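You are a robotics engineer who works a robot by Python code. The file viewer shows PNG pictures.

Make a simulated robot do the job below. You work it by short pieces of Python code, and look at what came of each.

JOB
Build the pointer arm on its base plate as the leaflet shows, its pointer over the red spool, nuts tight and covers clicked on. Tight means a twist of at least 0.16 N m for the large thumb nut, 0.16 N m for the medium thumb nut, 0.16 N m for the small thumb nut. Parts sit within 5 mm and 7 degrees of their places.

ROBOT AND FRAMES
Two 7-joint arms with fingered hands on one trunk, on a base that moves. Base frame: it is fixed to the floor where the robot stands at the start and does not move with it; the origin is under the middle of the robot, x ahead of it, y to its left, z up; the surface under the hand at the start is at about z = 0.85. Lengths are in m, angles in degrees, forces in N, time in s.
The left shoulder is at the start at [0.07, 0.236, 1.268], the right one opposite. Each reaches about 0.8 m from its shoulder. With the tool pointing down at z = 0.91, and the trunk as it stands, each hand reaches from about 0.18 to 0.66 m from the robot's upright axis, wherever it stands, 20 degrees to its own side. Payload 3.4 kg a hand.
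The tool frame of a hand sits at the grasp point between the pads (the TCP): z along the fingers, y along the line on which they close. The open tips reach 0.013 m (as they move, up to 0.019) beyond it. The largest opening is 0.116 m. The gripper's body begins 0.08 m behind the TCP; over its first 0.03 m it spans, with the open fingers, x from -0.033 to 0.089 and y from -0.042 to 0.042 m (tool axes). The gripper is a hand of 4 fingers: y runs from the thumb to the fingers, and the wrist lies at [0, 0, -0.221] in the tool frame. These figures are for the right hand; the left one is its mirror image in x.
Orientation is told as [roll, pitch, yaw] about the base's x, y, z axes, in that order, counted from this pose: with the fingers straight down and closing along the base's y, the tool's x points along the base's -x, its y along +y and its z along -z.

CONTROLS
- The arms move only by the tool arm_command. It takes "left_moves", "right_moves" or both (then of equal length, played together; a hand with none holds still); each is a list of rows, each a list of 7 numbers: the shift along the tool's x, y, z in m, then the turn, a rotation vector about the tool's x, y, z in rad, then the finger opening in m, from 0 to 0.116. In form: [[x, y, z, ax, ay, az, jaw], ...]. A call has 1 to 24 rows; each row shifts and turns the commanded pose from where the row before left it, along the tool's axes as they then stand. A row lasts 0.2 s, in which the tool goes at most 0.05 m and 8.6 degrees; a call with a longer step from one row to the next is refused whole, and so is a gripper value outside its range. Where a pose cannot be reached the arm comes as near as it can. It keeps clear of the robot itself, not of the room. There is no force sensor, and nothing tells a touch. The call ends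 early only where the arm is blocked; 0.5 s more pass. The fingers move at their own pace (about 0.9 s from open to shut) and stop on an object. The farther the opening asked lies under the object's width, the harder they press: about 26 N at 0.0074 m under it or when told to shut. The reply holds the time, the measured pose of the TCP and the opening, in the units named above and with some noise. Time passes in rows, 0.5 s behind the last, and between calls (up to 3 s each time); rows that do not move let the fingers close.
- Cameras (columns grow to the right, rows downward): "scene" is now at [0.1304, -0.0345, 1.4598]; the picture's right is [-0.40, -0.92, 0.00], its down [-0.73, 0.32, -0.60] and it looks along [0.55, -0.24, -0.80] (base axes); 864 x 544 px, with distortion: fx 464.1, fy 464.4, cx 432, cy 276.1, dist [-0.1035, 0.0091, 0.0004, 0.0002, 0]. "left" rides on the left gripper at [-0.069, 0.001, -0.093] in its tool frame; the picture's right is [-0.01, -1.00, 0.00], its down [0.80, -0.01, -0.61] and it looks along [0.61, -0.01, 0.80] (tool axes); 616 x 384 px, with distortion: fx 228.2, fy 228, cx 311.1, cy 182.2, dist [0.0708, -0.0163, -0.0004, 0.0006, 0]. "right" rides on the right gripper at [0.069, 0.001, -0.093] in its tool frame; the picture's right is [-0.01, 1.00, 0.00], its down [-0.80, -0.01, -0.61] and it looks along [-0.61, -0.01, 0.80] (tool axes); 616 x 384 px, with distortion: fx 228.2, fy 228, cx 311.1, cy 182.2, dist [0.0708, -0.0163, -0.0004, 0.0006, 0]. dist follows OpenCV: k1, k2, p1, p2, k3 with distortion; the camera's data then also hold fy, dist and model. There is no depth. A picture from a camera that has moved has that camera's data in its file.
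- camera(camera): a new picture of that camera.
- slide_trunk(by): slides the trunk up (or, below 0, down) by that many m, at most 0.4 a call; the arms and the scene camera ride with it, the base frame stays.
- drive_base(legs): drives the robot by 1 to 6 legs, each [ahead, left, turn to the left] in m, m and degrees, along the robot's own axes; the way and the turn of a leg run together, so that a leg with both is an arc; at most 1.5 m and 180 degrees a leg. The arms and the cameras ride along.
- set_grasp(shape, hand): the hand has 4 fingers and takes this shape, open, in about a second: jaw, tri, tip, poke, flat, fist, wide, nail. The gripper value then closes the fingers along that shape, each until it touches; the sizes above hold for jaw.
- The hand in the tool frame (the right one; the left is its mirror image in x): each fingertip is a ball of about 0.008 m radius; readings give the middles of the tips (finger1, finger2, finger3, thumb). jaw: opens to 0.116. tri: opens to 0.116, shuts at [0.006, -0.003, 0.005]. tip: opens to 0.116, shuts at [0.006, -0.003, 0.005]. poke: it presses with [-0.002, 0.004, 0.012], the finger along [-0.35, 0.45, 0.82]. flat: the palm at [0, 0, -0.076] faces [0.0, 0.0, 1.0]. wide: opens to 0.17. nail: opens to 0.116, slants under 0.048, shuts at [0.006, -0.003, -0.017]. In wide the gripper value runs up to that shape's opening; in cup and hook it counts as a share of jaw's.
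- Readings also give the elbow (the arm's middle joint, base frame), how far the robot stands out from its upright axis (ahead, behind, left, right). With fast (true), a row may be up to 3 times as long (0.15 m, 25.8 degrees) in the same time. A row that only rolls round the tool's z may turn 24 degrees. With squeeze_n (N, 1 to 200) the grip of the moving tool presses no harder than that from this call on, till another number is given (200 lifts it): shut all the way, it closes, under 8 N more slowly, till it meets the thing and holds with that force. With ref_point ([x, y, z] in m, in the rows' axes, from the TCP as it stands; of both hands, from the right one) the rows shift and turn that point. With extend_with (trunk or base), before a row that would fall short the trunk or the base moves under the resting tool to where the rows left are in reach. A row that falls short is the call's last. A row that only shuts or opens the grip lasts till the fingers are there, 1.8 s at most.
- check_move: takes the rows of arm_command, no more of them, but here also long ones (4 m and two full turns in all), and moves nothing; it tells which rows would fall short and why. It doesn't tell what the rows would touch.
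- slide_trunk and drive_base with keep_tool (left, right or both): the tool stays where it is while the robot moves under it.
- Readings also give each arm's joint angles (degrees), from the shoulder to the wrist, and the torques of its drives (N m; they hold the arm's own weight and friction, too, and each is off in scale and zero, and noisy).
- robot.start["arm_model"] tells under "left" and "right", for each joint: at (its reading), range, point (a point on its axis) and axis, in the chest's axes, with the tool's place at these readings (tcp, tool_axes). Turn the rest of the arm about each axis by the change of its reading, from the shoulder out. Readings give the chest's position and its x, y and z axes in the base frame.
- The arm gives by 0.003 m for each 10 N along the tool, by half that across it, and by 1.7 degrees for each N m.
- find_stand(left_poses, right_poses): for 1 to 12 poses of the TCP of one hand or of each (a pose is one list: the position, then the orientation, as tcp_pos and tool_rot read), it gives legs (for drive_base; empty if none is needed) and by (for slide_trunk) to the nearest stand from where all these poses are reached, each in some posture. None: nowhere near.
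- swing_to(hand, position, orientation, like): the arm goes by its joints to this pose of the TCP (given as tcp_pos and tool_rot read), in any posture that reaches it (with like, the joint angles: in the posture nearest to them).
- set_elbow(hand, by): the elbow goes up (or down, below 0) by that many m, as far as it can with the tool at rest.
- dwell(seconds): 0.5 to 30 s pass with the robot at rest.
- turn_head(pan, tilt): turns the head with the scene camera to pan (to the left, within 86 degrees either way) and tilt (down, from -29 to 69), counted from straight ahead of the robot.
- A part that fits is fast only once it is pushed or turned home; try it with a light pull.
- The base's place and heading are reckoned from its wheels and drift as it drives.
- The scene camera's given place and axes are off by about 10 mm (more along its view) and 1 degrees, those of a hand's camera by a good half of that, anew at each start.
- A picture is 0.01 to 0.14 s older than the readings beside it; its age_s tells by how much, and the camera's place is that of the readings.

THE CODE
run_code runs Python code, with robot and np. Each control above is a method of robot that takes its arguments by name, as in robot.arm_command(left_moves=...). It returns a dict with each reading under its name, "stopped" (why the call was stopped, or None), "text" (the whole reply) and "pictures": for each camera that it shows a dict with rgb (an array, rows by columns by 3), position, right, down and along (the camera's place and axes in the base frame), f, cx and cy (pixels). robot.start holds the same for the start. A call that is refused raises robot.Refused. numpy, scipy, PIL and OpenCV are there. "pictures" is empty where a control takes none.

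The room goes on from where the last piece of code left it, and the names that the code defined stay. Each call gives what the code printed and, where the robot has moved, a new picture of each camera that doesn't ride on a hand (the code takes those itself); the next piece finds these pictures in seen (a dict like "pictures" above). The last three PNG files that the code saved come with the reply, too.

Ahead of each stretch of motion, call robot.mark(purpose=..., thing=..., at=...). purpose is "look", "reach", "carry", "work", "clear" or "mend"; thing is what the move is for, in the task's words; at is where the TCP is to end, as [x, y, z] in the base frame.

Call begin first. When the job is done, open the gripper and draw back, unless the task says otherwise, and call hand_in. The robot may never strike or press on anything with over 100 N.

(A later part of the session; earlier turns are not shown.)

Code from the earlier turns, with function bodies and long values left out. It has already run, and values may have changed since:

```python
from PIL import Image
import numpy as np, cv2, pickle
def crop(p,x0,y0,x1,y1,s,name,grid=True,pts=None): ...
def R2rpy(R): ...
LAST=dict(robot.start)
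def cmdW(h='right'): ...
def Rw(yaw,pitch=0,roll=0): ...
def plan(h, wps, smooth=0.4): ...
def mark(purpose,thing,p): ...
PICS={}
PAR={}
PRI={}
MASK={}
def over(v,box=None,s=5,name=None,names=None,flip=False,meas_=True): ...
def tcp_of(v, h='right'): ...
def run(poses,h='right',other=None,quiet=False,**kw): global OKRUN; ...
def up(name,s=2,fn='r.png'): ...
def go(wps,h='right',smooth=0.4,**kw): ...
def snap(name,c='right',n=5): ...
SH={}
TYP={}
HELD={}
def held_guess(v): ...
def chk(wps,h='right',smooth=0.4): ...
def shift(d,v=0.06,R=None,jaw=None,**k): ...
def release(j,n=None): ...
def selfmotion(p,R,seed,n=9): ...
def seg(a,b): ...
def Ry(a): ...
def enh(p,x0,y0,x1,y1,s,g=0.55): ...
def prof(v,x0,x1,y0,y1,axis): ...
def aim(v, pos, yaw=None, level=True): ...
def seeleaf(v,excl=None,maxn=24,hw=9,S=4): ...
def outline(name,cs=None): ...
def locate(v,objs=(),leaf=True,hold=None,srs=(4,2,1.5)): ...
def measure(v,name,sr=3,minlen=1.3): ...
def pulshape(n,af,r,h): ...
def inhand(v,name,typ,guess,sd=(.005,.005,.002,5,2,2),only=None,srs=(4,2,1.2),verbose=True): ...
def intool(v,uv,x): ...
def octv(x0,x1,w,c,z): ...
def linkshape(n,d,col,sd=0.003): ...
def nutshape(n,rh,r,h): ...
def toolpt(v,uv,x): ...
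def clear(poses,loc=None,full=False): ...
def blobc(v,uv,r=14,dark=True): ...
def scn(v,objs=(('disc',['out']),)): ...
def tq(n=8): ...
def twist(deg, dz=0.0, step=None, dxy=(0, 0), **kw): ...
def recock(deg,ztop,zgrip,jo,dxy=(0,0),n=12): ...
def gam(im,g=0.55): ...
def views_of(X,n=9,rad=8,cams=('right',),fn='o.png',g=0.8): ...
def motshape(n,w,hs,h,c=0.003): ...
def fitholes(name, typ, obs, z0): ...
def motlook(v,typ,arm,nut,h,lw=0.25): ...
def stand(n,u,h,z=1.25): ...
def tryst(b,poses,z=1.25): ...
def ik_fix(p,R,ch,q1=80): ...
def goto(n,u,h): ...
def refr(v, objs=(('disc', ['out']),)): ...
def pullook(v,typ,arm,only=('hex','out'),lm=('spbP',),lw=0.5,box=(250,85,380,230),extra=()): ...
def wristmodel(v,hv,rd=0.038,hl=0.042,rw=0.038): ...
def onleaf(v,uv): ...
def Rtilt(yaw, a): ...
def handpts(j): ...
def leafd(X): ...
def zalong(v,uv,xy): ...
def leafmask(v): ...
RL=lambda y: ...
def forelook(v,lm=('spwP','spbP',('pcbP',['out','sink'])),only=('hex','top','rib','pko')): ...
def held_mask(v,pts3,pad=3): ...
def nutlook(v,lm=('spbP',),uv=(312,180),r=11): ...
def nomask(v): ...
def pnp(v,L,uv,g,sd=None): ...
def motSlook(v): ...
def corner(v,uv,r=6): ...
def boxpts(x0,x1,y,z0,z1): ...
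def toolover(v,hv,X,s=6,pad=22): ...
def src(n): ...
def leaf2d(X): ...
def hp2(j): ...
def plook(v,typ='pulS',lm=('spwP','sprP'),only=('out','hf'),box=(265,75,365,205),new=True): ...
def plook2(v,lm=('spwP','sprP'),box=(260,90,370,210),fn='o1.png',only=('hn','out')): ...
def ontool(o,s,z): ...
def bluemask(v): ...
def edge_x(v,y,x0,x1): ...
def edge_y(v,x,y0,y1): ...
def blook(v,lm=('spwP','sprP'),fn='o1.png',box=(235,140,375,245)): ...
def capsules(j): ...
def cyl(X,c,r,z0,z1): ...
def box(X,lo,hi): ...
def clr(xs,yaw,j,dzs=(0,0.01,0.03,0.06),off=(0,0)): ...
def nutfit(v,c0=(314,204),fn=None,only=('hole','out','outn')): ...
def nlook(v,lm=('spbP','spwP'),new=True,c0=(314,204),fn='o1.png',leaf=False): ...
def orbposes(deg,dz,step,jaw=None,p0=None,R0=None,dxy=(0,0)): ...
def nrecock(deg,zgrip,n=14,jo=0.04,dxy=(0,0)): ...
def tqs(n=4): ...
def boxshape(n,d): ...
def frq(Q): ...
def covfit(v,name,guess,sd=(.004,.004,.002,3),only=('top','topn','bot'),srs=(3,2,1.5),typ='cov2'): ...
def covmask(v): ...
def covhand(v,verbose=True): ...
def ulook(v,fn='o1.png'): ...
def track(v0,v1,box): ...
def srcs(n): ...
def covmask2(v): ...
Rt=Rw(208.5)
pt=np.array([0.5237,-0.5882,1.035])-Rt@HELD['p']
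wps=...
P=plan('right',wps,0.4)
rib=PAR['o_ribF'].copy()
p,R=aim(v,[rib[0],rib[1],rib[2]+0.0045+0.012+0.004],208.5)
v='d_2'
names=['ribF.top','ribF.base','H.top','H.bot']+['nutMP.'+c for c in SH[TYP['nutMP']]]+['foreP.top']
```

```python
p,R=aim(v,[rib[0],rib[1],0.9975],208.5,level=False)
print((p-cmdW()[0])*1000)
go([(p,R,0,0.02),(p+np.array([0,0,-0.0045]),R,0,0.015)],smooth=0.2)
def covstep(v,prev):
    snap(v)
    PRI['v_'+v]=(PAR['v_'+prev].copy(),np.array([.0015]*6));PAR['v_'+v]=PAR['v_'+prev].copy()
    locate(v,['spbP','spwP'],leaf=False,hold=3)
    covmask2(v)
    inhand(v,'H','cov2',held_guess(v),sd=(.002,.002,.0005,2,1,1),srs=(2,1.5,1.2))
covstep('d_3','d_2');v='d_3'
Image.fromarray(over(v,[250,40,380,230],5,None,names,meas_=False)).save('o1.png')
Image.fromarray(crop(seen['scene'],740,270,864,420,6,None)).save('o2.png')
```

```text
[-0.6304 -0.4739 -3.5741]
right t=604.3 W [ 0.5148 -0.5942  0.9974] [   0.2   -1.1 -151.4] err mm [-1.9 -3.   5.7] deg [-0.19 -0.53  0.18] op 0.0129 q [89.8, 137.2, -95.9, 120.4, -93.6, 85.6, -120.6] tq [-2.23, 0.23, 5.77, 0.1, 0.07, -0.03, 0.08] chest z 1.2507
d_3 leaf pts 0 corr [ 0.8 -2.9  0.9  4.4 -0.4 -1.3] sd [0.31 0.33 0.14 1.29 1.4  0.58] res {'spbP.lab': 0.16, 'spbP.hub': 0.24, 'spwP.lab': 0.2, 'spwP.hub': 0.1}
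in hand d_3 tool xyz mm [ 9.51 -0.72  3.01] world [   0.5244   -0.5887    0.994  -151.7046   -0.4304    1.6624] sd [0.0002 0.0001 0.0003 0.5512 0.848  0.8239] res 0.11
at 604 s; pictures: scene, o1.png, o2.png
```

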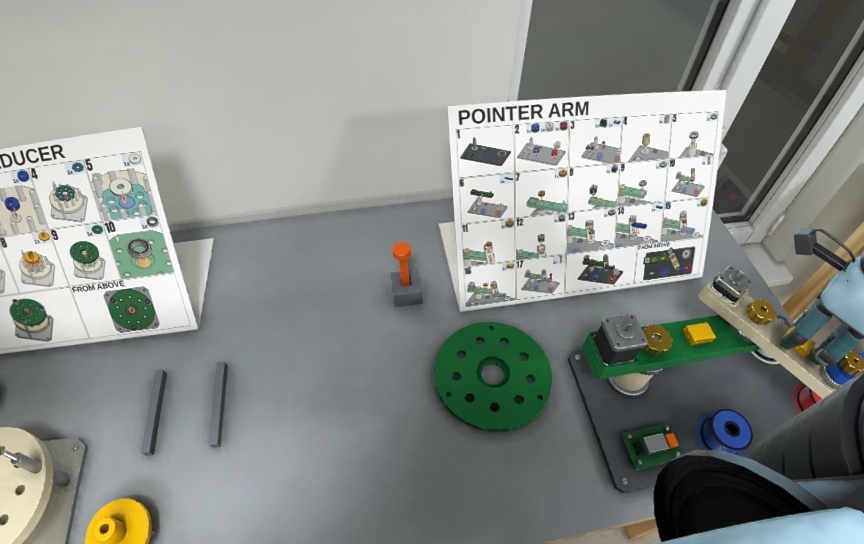

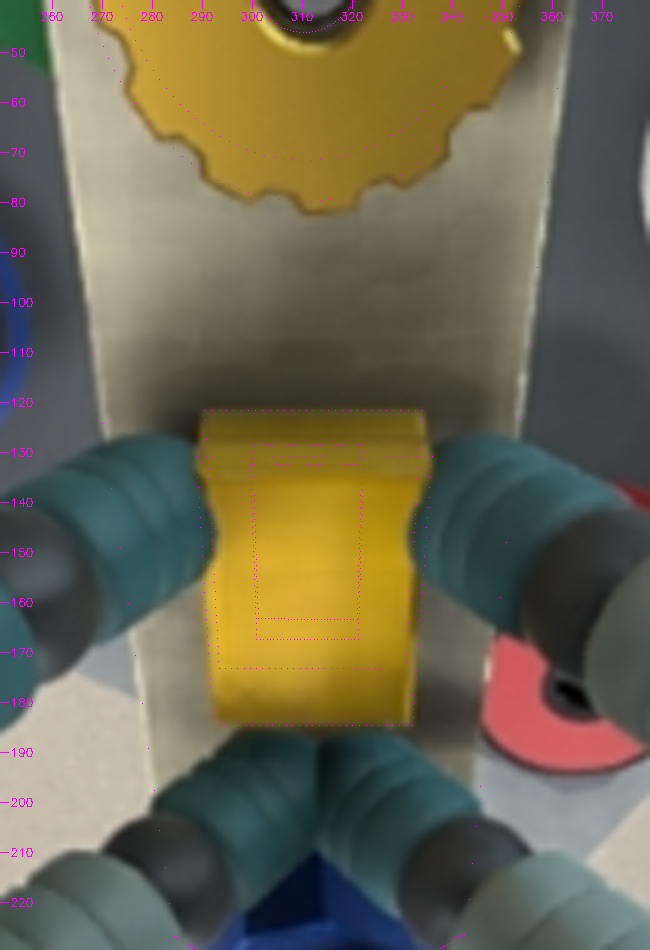

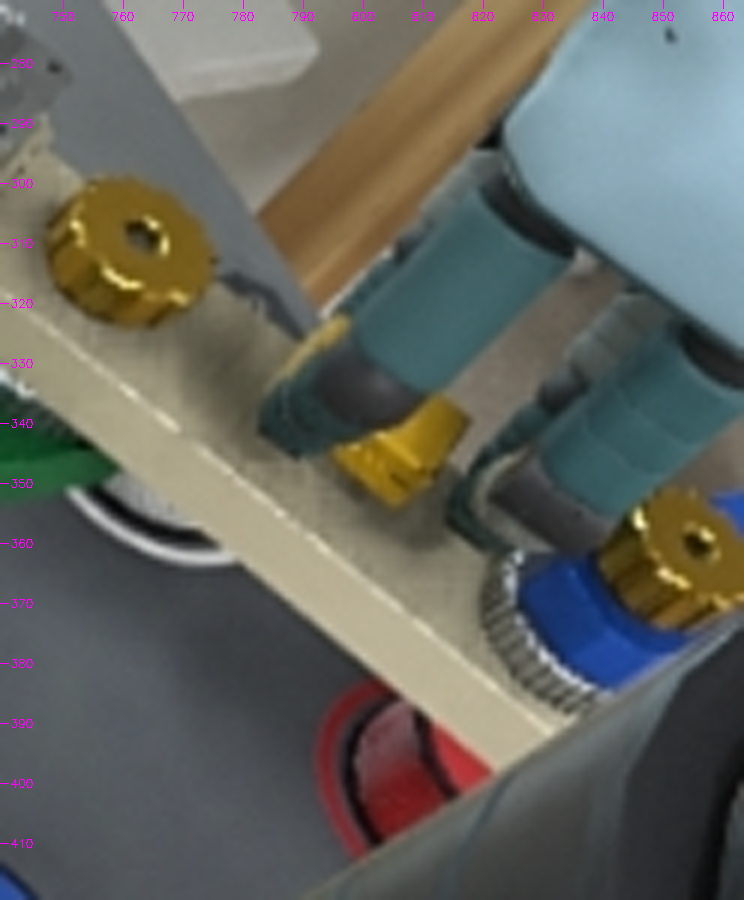

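```python
mark('work','press the second cover home',cmdW()[0]+np.array([0,0,-0.009]))
shift([-0.0002,0.0002,-0.0035],v=0.012,squeeze_n=30)
covstep('d_4','d_3');v='d_4'
print(track('d_3','d_4',(275,45,350,90)))
Image.fromarray(over(v,[250,40,380,230],5,None,names,meas_=False)).save('p1.png')
Image.fromarray(crop(snap('S48','scene'),740,270,864,420,6,None)).save('p2.png')
```

```text
right t=605.2 W [ 0.5163 -0.5922  0.9931] [   0.2   -0.9 -151.4] err mm [-0.2 -1.2  4.9] deg [-0.1  -0.71  0.18] op 0.0129 q [89.8, 136.9, -96.5, 120.4, -93.9, 84.9, -120.3] tq [-2.07, -1.11, 5.36, 0.06, 0.33, -0.16, 0.09] chest z 1.2508
d_4 leaf pts 0 corr [ 1.2 -3.2 -0.1  4.9 -0.6 -1.2] sd [0.3  0.33 0.14 1.28 1.4  0.58] res {'spbP.lab': 0.14, 'spbP.hub': 0.2, 'spwP.lab': 0.17, 'spwP.hub': 0.07}
in hand d_4 tool xyz mm [ 9.04 -0.59  2.04] world [   0.5243   -0.5885    0.9917 -151.4451    0.143     2.0409] sd [0.0002 0.0001 0.0003 0.5285 0.7568 0.5488] res 0.23
[1.33 3.61]
at 605 s; pictures: scene, p1.png, p2.png
```

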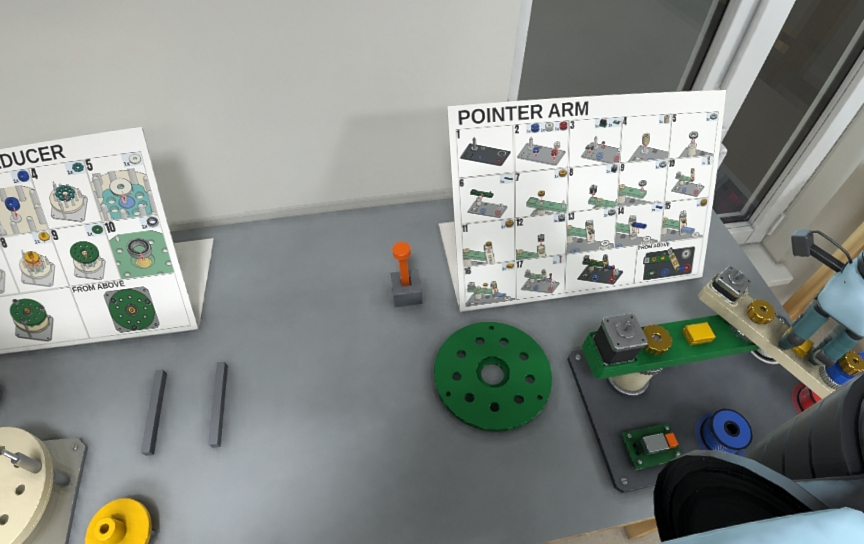

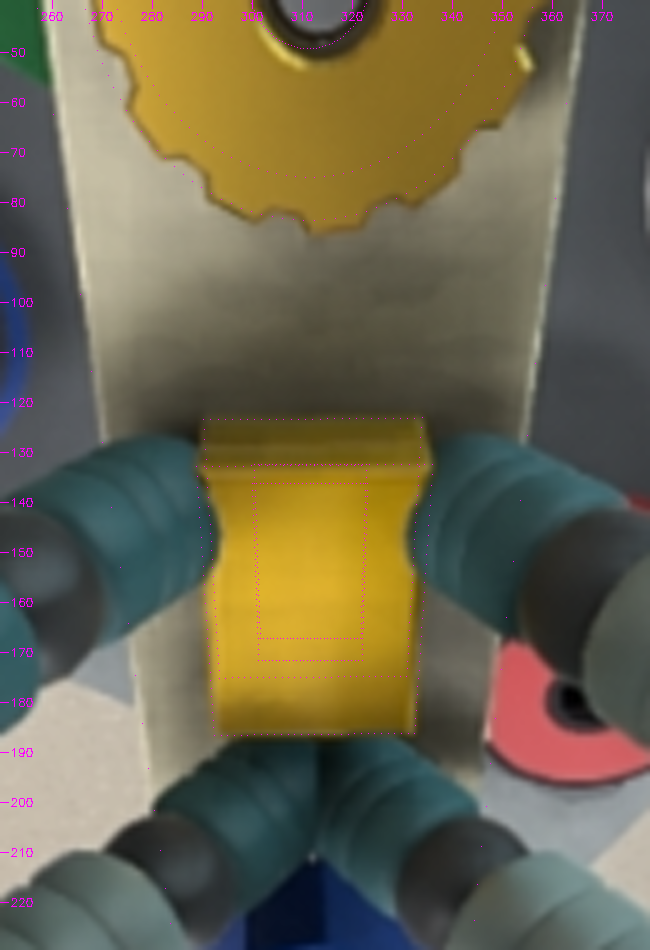

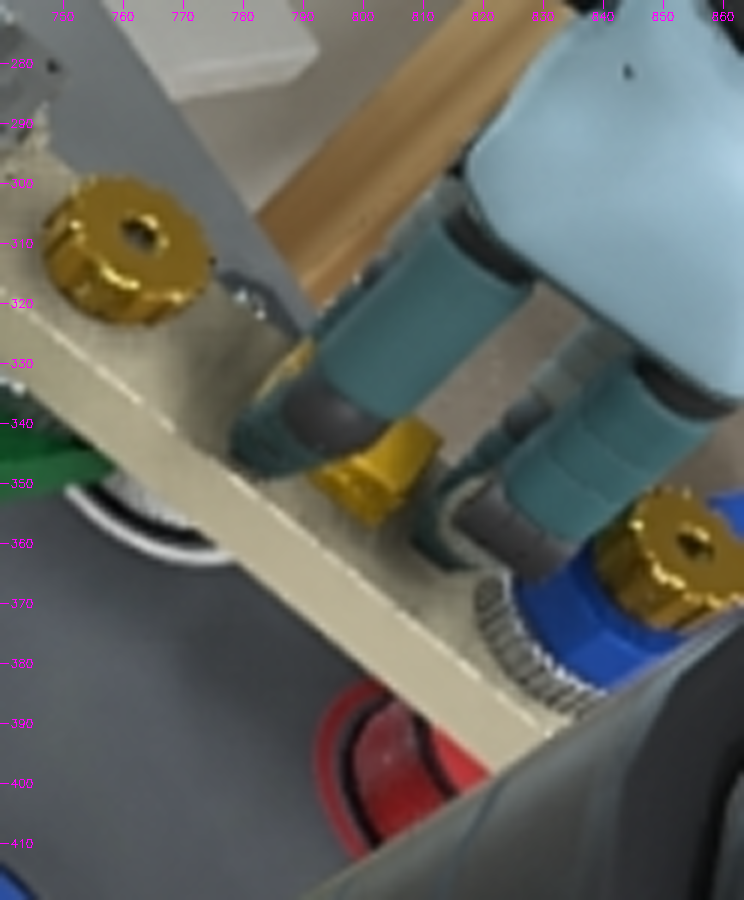

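```python
shift([0,0,-0.0065],v=0.015)
covstep('d_5','d_4');v='d_5'
print(track('d_4','d_5',(275,45,350,90)), LAST['right_fingertips'])
Image.fromarray(over(v,[250,40,380,230],5,None,names,meas_=False)).save('o1.png')
Image.fromarray(crop(snap('S49','scene'),740,270,864,420,6,None)).save('o2.png')
```

```text
right t=606.1 W [ 0.5155 -0.5919  0.9932] [   0.4   -0.6 -151.4] err mm [-0.9 -1.  11.5] deg [-0.13 -1.07  0.18] op 0.0133 q [89.9, 137.3, -96.3, 120.4, -93.8, 84.8, -120.6] tq [-2.5, -0.6, 1.23, 0.66, 0.68, 0.03, 0.02] chest z 1.2469
d_5 leaf pts 0 corr [ 1.7 -3.4  0.2  5.  -0.9 -1.5] sd [0.3  0.32 0.14 1.27 1.4  0.57] res {'spbP.lab': 0.12, 'spbP.hub': 0.24, 'spwP.lab': 0.16, 'spwP.hub': 0.04}
in hand d_5 tool xyz mm [ 9.35 -0.21  1.29] world [   0.5245   -0.5886    0.9912 -151.8902    0.1337    1.6217] sd [0.0002 0.0001 0.0003 0.5071 0.7518 0.5392] res 0.2
[0.95 0.14] [[0.0187, 0.0147, 0.0037], [-0.0186, 0.0047, 0.0039], [-0.0188, -0.0045, 0.0034], [0.0191, -0.0162, 0.0032]]
at 606 s; pictures: scene, o1.png, o2.png
```

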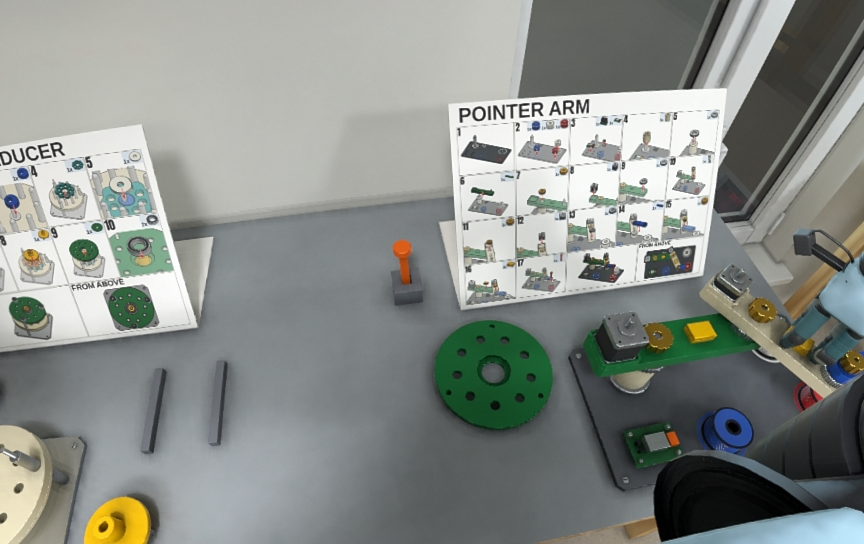

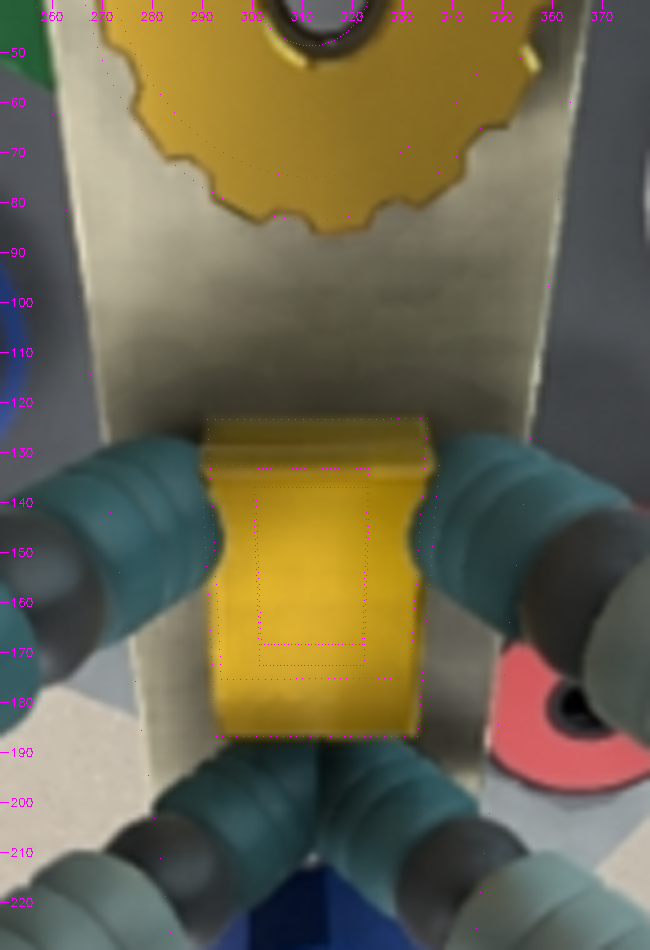

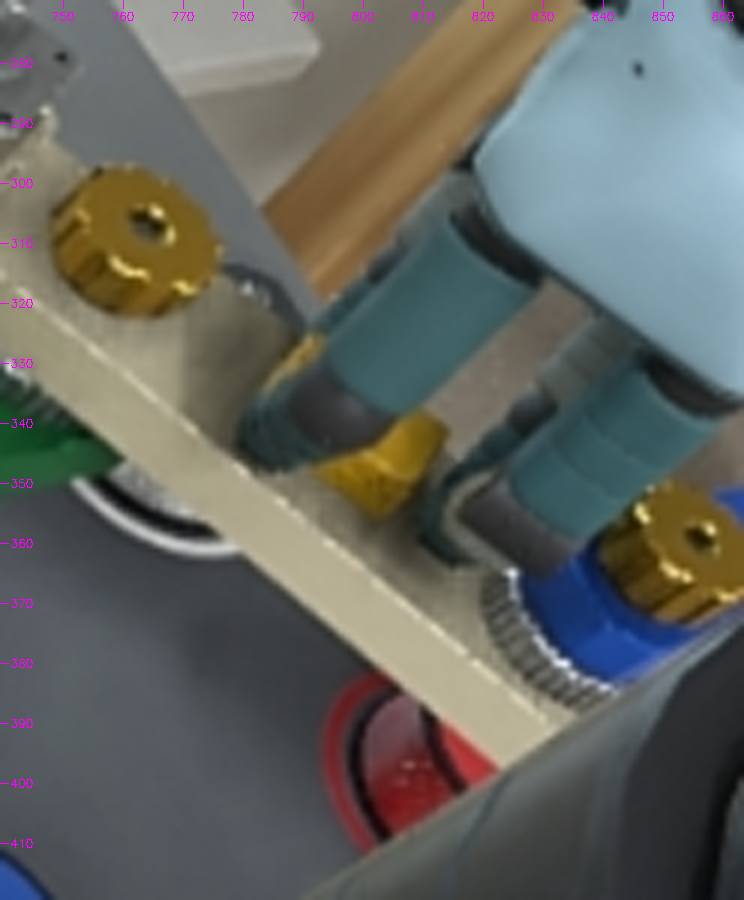

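```python
mark('work','light pull on the second cover',cmdW()[0]+np.array([0,0,0.009]))
shift([0,0,0.009],v=0.02)
covstep('d_6','d_5');v='d_6'
print(track('d_5','d_6',(275,45,350,90)),track('d_4','d_6',(275,45,350,90)), LAST['right_fingertips'])
Image.fromarray(over(v,[250,40,380,230],5,None,names,meas_=False)).save('p1.png')
Image.fromarray(crop(snap('S50','scene'),740,270,864,420,6,None)).save('p2.png')
```

```text
right t=607.3 W [ 0.5145 -0.5917  0.9949] [   0.2   -0.9 -151.4] err mm [-2.  -0.7  4.2] deg [-0.1  -0.71  0.18] op 0.0132 q [89.5, 137.3, -95.5, 120.6, -93.3, 85.5, -120.5] tq [-2.17, -0.54, 6.16, -0.03, 0.28, 0.14, 0.13] chest z 1.2471
d_6 leaf pts 0 corr [ 0.8 -3.5 -0.   5.2 -1.  -1.7] sd [0.3  0.33 0.14 1.28 1.4  0.58] res {'spbP.lab': 0.15, 'spbP.hub': 0.24, 'spwP.lab': 0.13, 'spwP.hub': 0.09}
in hand d_6 tool xyz mm [ 9.36 -0.27  1.77] world [   0.5242   -0.5887    0.993  -152.0653    1.7815    0.1192] sd [0.0002 0.0001 0.0003 0.5314 0.7389 0.545 ] res 0.13
[-0.51 -2.03] [ 0.41 -1.89] [[0.0187, 0.0147, 0.0037], [-0.0186, 0.0047, 0.0039], [-0.0188, -0.0045, 0.0034], [0.0191, -0.0162, 0.0032]]
at 607 s; pictures: scene, p1.png, p2.png
```

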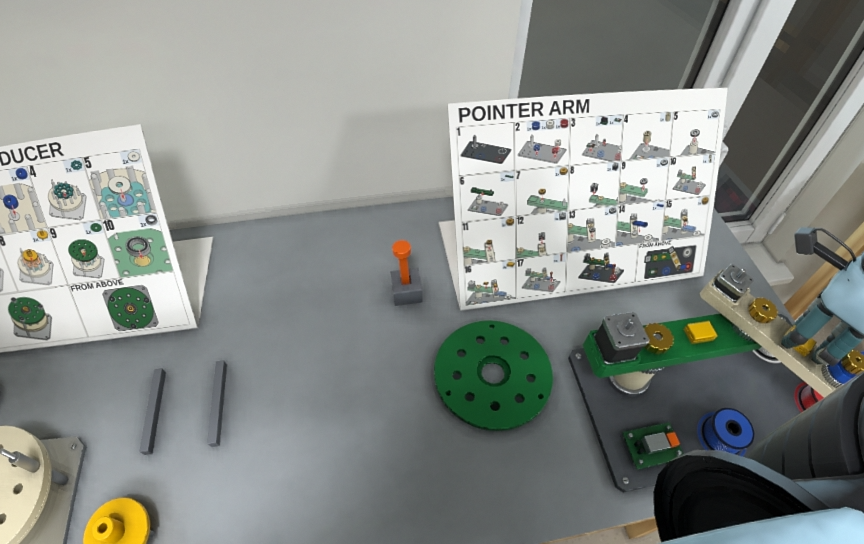

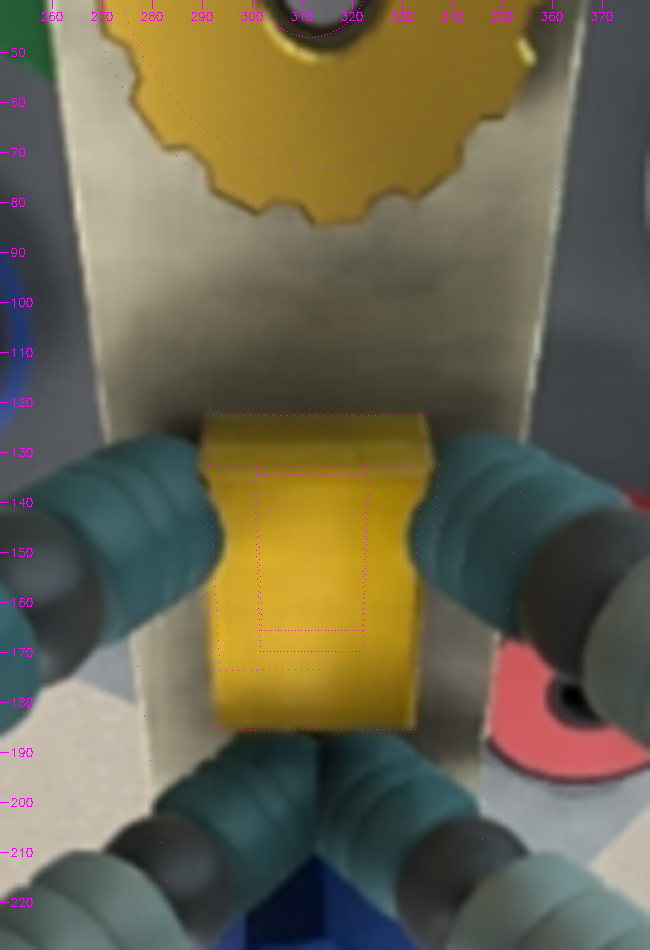

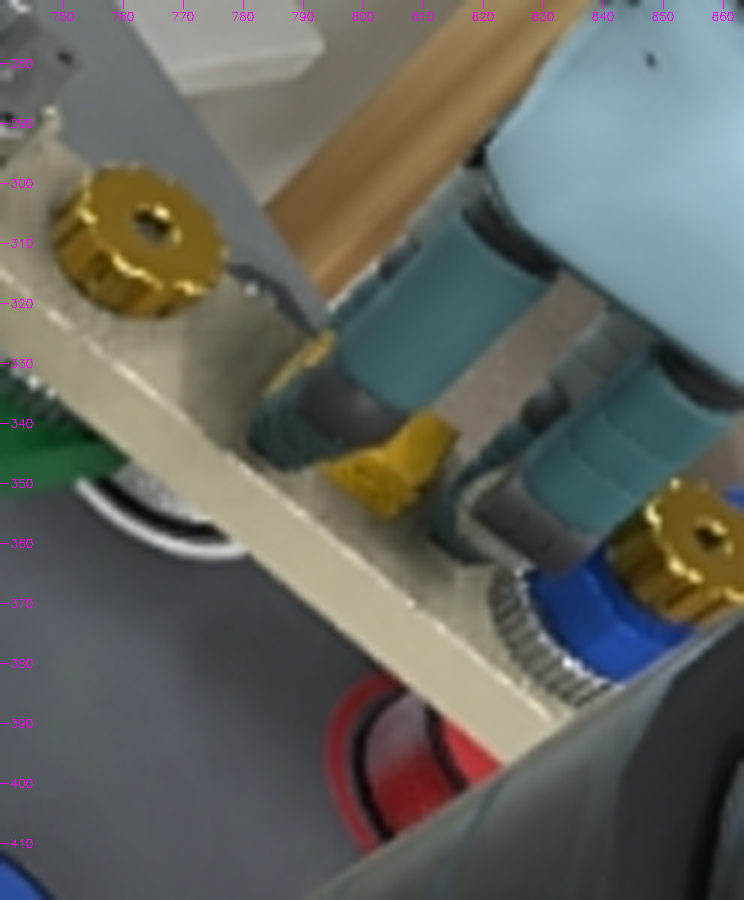

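```python
shift([0,0,0.002],v=0.01)
covstep('d_7','d_6');v='d_7'
print(track('d_6','d_7',(275,45,350,90)),track('d_4','d_7',(275,45,350,90)), LAST['right_fingertips'])
Image.fromarray(over(v,[250,40,380,230],5,None,names,meas_=False)).save('o1.png')
Image.fromarray(crop(snap('S51','scene'),740,270,864,420,6,None)).save('o2.png')
```

```text
right t=608.0 W [ 0.5142 -0.5924  0.9967] [   0.1   -0.9 -151.4] err mm [-2.3 -1.4  4. ] deg [-0.01 -0.66  0.18] op 0.0132 q [89.4, 137.4, -95.2, 120.7, -93.1, 85.8, -120.5] tq [-2.27, 0.14, 6.25, 0.14, 0.23, 0.17, 0.08] chest z 1.2473
d_7 leaf pts 0 corr [ 0.8 -1.8  1.1  5.9 -1.2 -2.1] sd [0.31 0.33 0.14 1.29 1.4  0.58] res {'spbP.lab': 0.14, 'spbP.hub': 0.25, 'spwP.lab': 0.19, 'spwP.hub': 0.1}
in hand d_7 tool xyz mm [ 9.39 -0.3   1.76] world [   0.524    -0.5886    0.9947 -151.8739    2.9645   -0.7478] sd [0.0002 0.0001 0.0003 0.5137 0.7321 0.5368] res 0.18
[-0.25 -1.55] [ 0.67 -2.97] [[0.0187, 0.0147, 0.0037], [-0.0186, 0.0047, 0.0039], [-0.0188, -0.0045, 0.0034], [0.0191, -0.0162, 0.0032]]
at 608 s; pictures: scene, o1.png, o2.png
```

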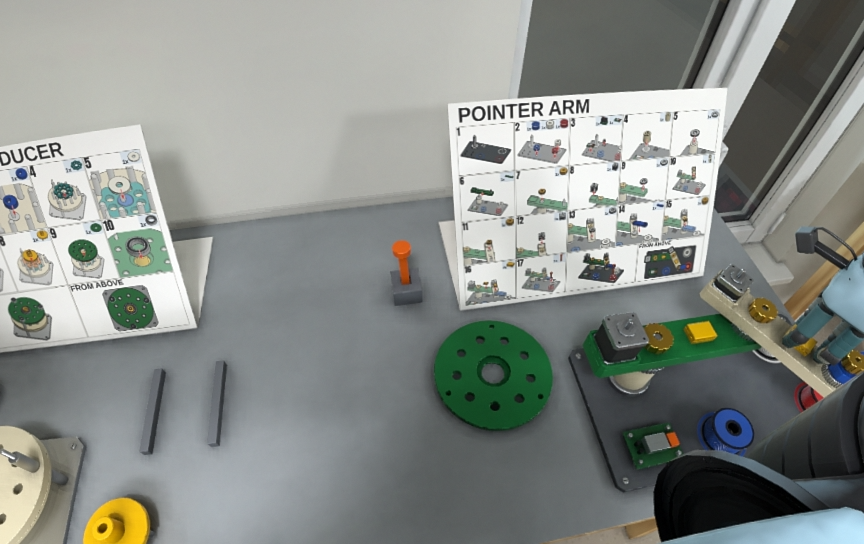

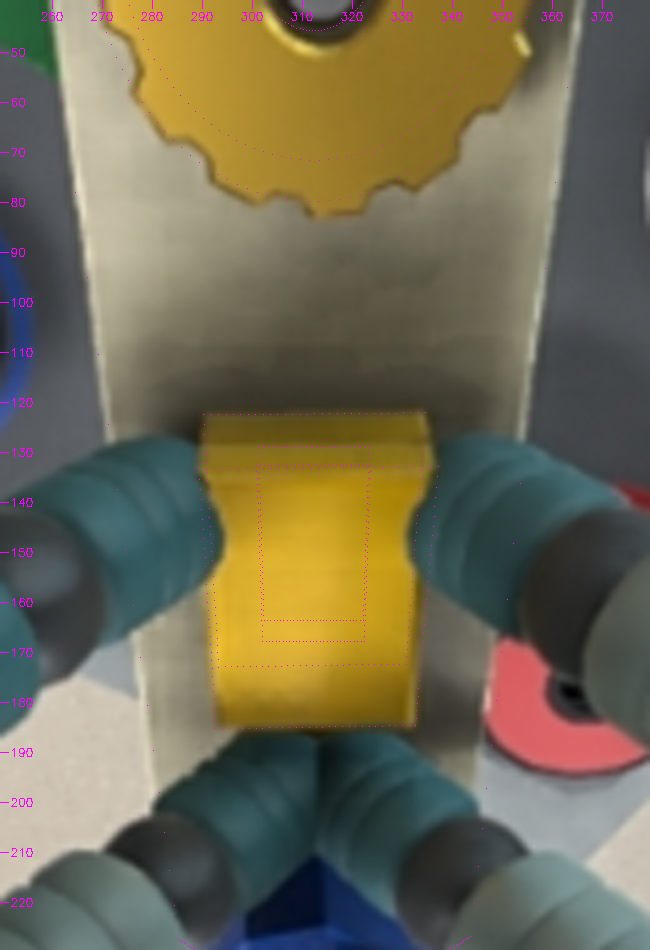

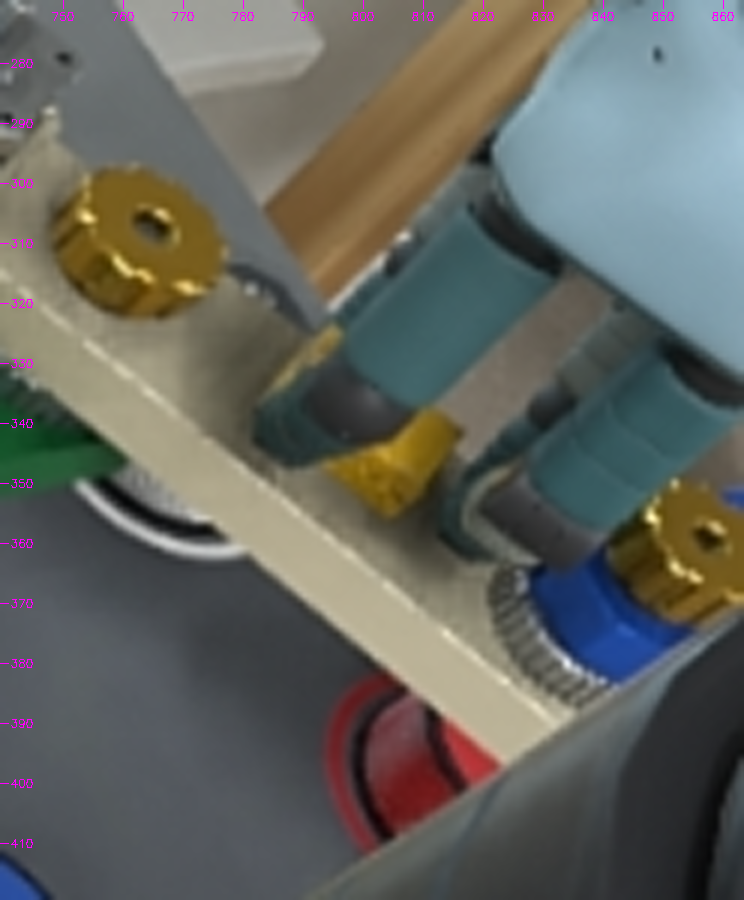

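```python
p0,R0=cmdW()
mark('mend','second cover: lift clear and set it on its rib again',p0+np.array([0,0,-0.004]))
go([(p0+np.array([0,0,0.0055]),R0,0,0.03),(p0+np.array([0,0,0.0056]),R0,0,0.0005),(p0+np.array([0,0.0003,-0.0042]),R0,0,0.02)],smooth=0.2)
covstep('d_8','d_7');v='d_8'
print(track('d_4','d_8',(275,45,350,90)), LAST['right_fingertips'])
Image.fromarray(over(v,[250,40,380,230],5,None,names,meas_=False)).save('p1.png')
```

```text
right t=609.6 W [ 0.515  -0.5933  0.9951] [   0.2   -1.1 -151.4] err mm [-1.4 -2.6  6.6] deg [-0.19 -0.53  0.18] op 0.0132 q [89.1, 137.0, -95.6, 120.4, -93.3, 85.1, -120.4] tq [-2.34, -0.35, 5.33, -0.26, 0.13, -0.08, 0.04] chest z 1.2473
d_8 leaf pts 0 corr [ 1.  -2.7  0.7  6.3 -1.3 -2.1] sd [0.3  0.33 0.14 1.28 1.4  0.58] res {'spbP.lab': 0.15, 'spbP.hub': 0.2, 'spwP.lab': 0.17, 'spwP.hub': 0.1}
in hand d_8 tool xyz mm [ 9.33 -0.37  1.36] world [   0.5249   -0.5889    0.9925 -152.0749    1.9716    0.8963] sd [0.0002 0.0001 0.0003 0.5064 0.7213 0.5099] res 0.15
[-0.9 -0.7] [[0.0187, 0.0147, 0.0037], [-0.0186, 0.0047, 0.0039], [-0.0188, -0.0045, 0.0034], [0.0191, -0.0162, 0.0032]]
at 610 s; pictures: scene, p1.png
```

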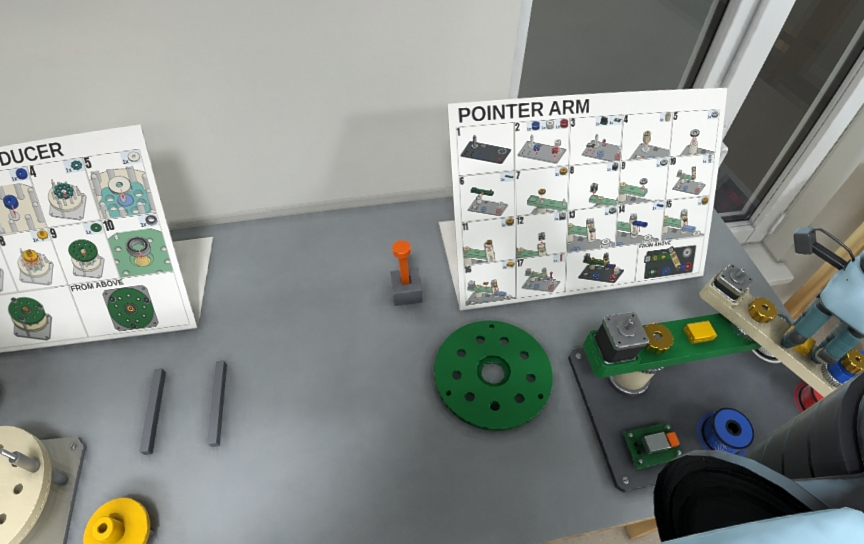

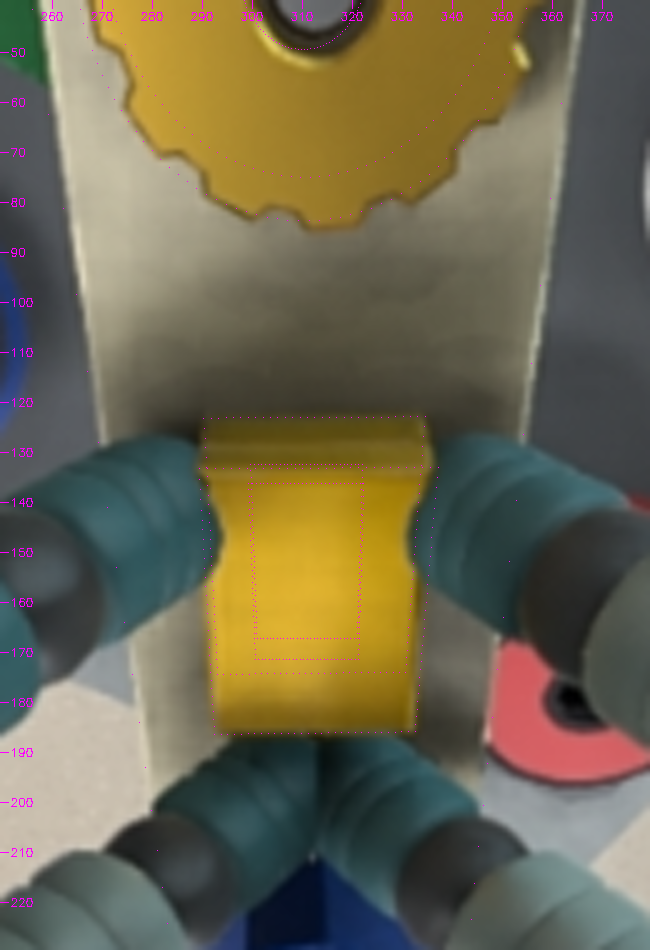

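```python
p0,R0=cmdW();ex=Rw(208.5)[:,0]
release(0.03);snap('d_9')
pt1=p0+ex*0.0088+np.array([0,0,0.0145])
go([(p0+ex*0.004+np.array([0,0,0.010]),R0,0.03,0.05),(pt1,R0,0.03,0.04),(pt1,R0,0.0,0.04)],smooth=0.2,squeeze_n=10)
snap('d_10');v='d_10'
PRI['v_'+v]=(PAR['v_d_8'].copy(),np.array([.0015]*6));PAR['v_'+v]=PAR['v_d_8'].copy()
locate(v,['spbP','spwP'],leaf=False)
print(LAST['right_fingertips'])
Image.fromarray(crop(PICS['d_9'],250,40,380,230,5,None)).save('o1.png')
Image.fromarray(crop(PICS[v],250,40,380,230,5,None)).save('o2.png')
Image.fromarray(crop(snap('S52','scene'),740,270,864,420,6,None)).save('o3.png')
```

```text
right t=614.4 W [ 0.5221 -0.5876  1.0086] [   0.2   -1.  -151.5] err mm [-2.1 -1.2  5.6] deg [-0.14 -0.62  0.08] op 0.0 q [90.3, 136.0, -93.6, 120.7, -92.5, 88.0, -119.1] tq [-1.62, -0.23, 6.09, -0.51, -0.15, 0.01, 0.08] chest z 1.2485
d_10 leaf pts 0 corr [ 0.5 -4.8  2.3  6.5 -1.  -0.8] sd [0.32 0.35 0.16 1.3  1.4  0.63] res {'spbP.lab': 0.16, 'spbP.hub': 0.19, 'spwP.lab': 0.21, 'spwP.hub': 0.07}
[[0.0198, 0.0051, 0.0035], [-0.0192, 0.0069, 0.004], [-0.0193, -0.0059, 0.0042], [0.0191, -0.0068, 0.004]]
at 614 s; pictures: scene, o1.png, o2.png, o3.png
```

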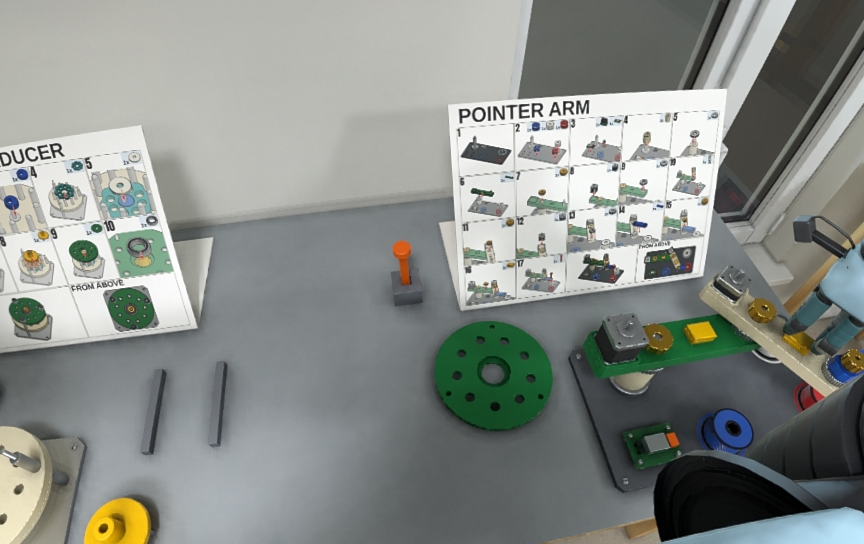

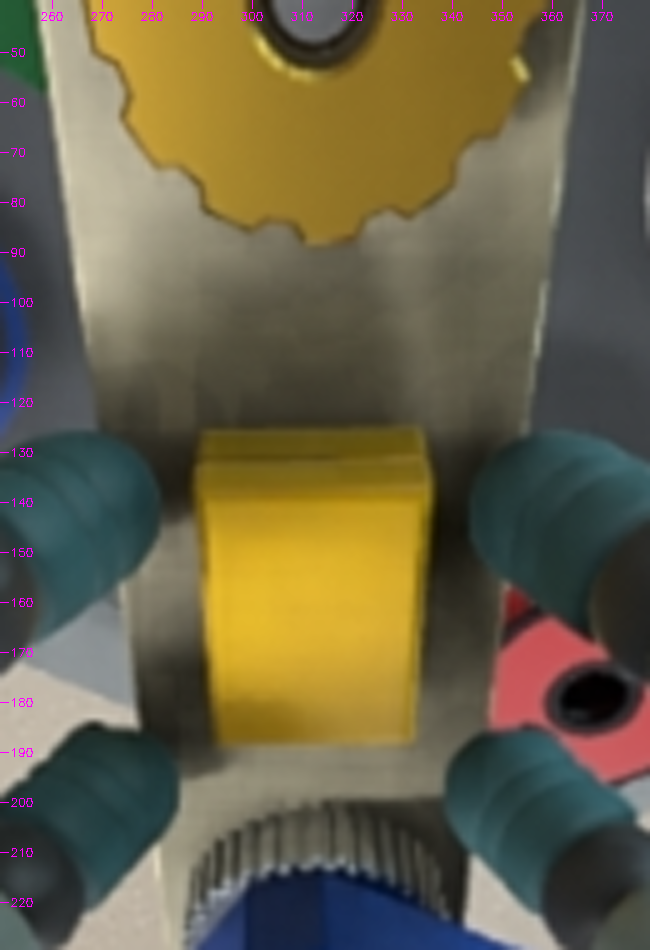

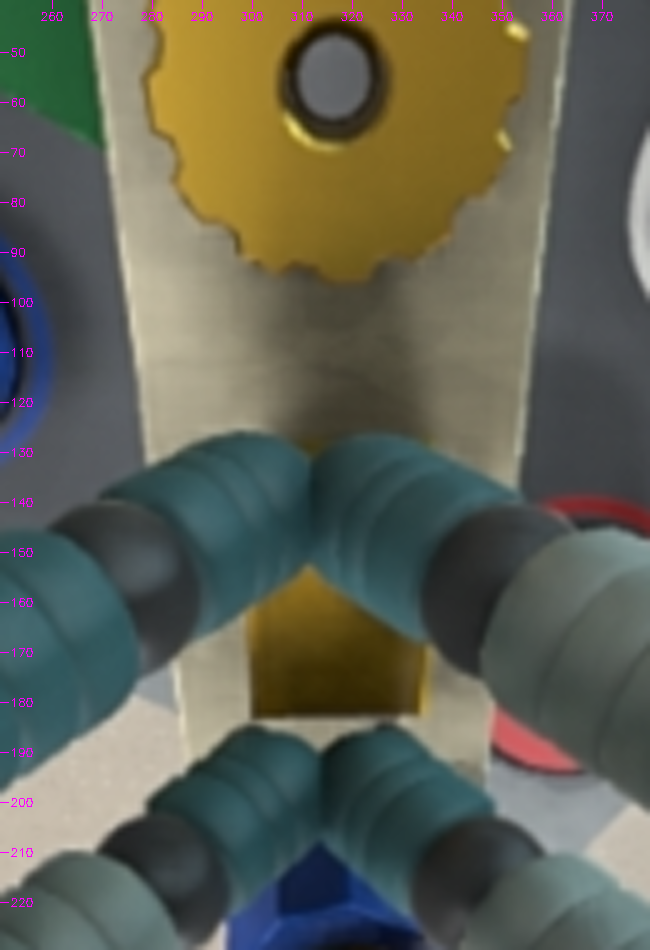

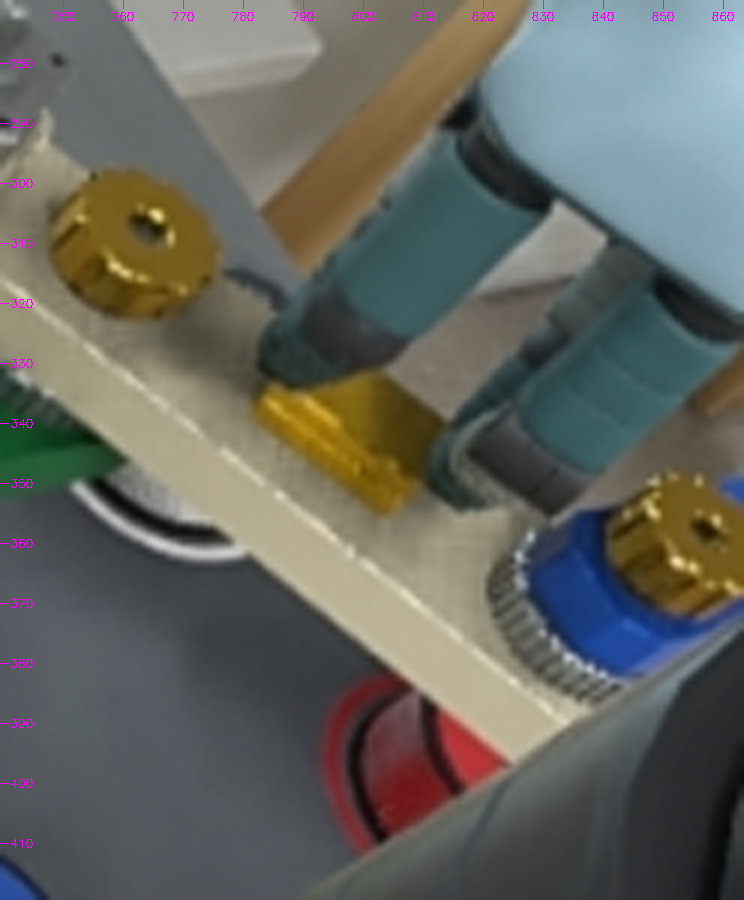

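```python
v='d_9'
PRI['v_'+v]=(PAR['v_d_8'].copy(),np.array([.0015]*6));PAR['v_'+v]=PAR['v_d_8'].copy()
locate(v,['spbP','spwP'],leaf=False)
m=MASK[v].copy();m[118:195,284:341]=False;MASK[v]=m
covfit('d_9','cF',[0.5245,-0.5887,0.992,208.3],sd=(.003,.003,.002,3))
v='d_10'
t,R=tcp_of(v);print('tcp',t,R2rpy(R));print('cover in tool',(R.T@(PAR['o_cF'][:3]-t))*1000)
Image.fromarray(over('d_9',[270,110,355,205],9,None,['cF.top','cF.topn','cF.bot','ribF.base'])).save('p1.png')
Image.fromarray(over('d_10',[270,110,355,205],9,None,['cF.top','cF.topn','cF.bot'],meas_=False)).save('p2.png')
```

```text
d_9 leaf pts 0 corr [ 0.3 -4.3 -0.4  6.1 -1.5 -1.9] sd [0.3  0.32 0.14 1.27 1.4  0.57] res {'spbP.lab': 0.19, 'spbP.hub': 0.21, 'spwP.lab': 0.14, 'spwP.hub': 0.06}
d_9 cF [  0.5241  -0.589    0.9924 208.7502] sd [0.0001 0.0001 0.0003 0.2984] tool [ 8.4 -0.7  0.7] tcp [ 0.5171 -0.5936  0.9932] [  -0.2   -0.8 -151.5]
tcp [ 0.5235 -0.5884  1.0081] [  -0.1609   -0.719  -151.4451]
cover in tool [ 0.4339  0.8749 15.6886]
at 614 s; pictures: p1.png, p2.png
```

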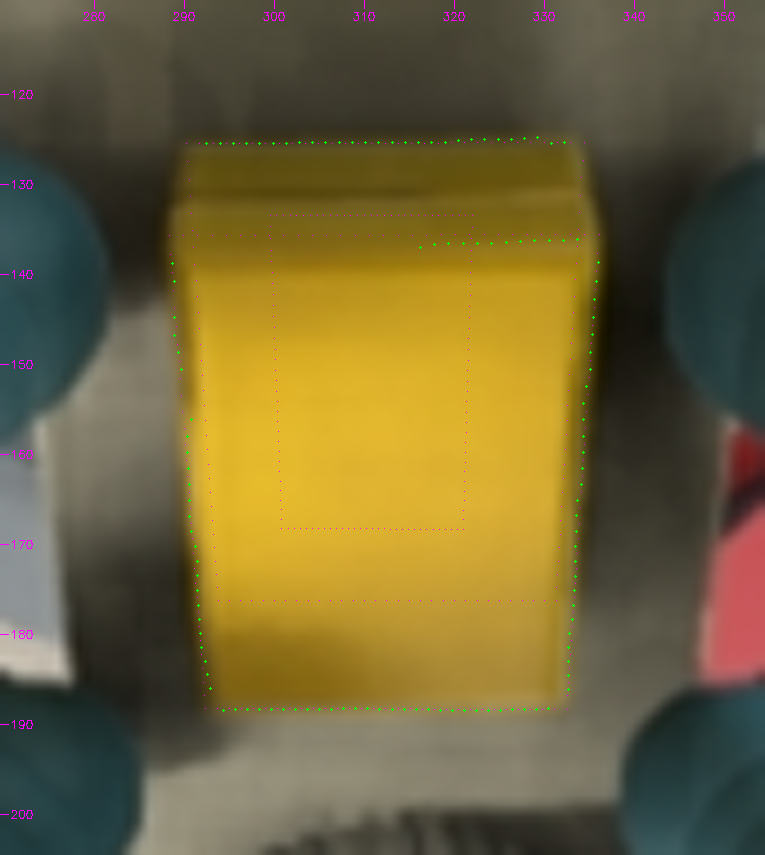

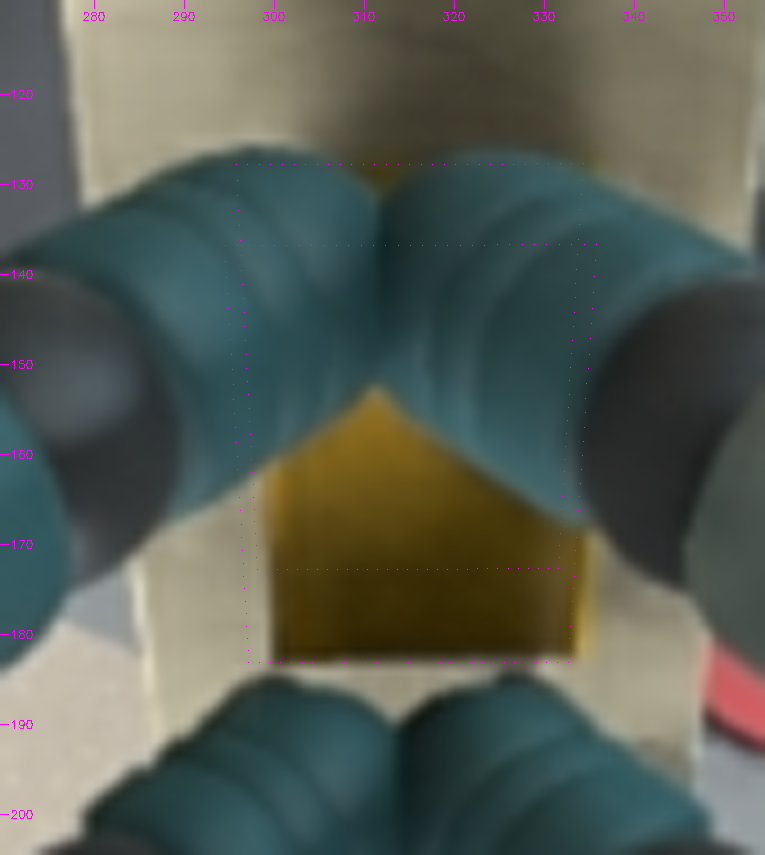

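```python
p0,R0=cmdW();ey=Rw(208.5)[:,1]
p1=p0+ey*0.002+ex*0.0003
mark('work','press the second cover home from above',p1+np.array([0,0,-0.013]))
go([(p1+np.array([0,0,-0.002]),R0,0,0.015),(p1+np.array([0,0,-0.008]),R0,0,0.015)],smooth=0.2)
def look(v,prev):
    snap(v);PRI['v_'+v]=(PAR['v_'+prev].copy(),np.array([.0015]*6));PAR['v_'+v]=PAR['v_'+prev].copy()
    locate(v,['spbP','spwP'],leaf=False);t,R=tcp_of(v);print('tcp',t,R2rpy(R).round(1),LAST['right_fingertips'])
look('d_11','d_10')
Image.fromarray(over('d_11',[270,110,355,205],9,None,['cF.top','cF.topn','cF.bot'],meas_=False)).save('o1.png')
Image.fromarray(crop(snap('S53','scene'),740,270,864,420,6,None)).save('o2.png')
```

```text
right t=615.5 W [ 0.5231 -0.5882  1.0053] [   0.3   -0.8 -151.3] err mm [-2.3 -0.1 10.3] deg [-0.13 -0.84  0.28] op 0.0006 q [90.2, 135.5, -94.4, 120.0, -92.7, 87.1, -119.4] tq [-2.71, -0.55, 2.66, -0.14, -0.21, -0.49, 0.08] chest z 1.248
d_11 leaf pts 0 corr [ 0.5 -3.2  0.9  7.4 -1.  -0.3] sd [0.32 0.35 0.16 1.29 1.4  0.62] res {'spbP.lab': 0.15, 'spbP.hub': 0.2, 'spwP.lab': 0.16, 'spwP.hub': 0.08}
tcp [ 0.524  -0.589   1.0052] [  -0.2   -0.6 -151.4] [[0.0198, 0.0051, 0.0035], [-0.0192, 0.0069, 0.004], [-0.0193, -0.0059, 0.0042], [0.0191, -0.0068, 0.004]]
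at 616 s; pictures: scene, o1.png, o2.png
```

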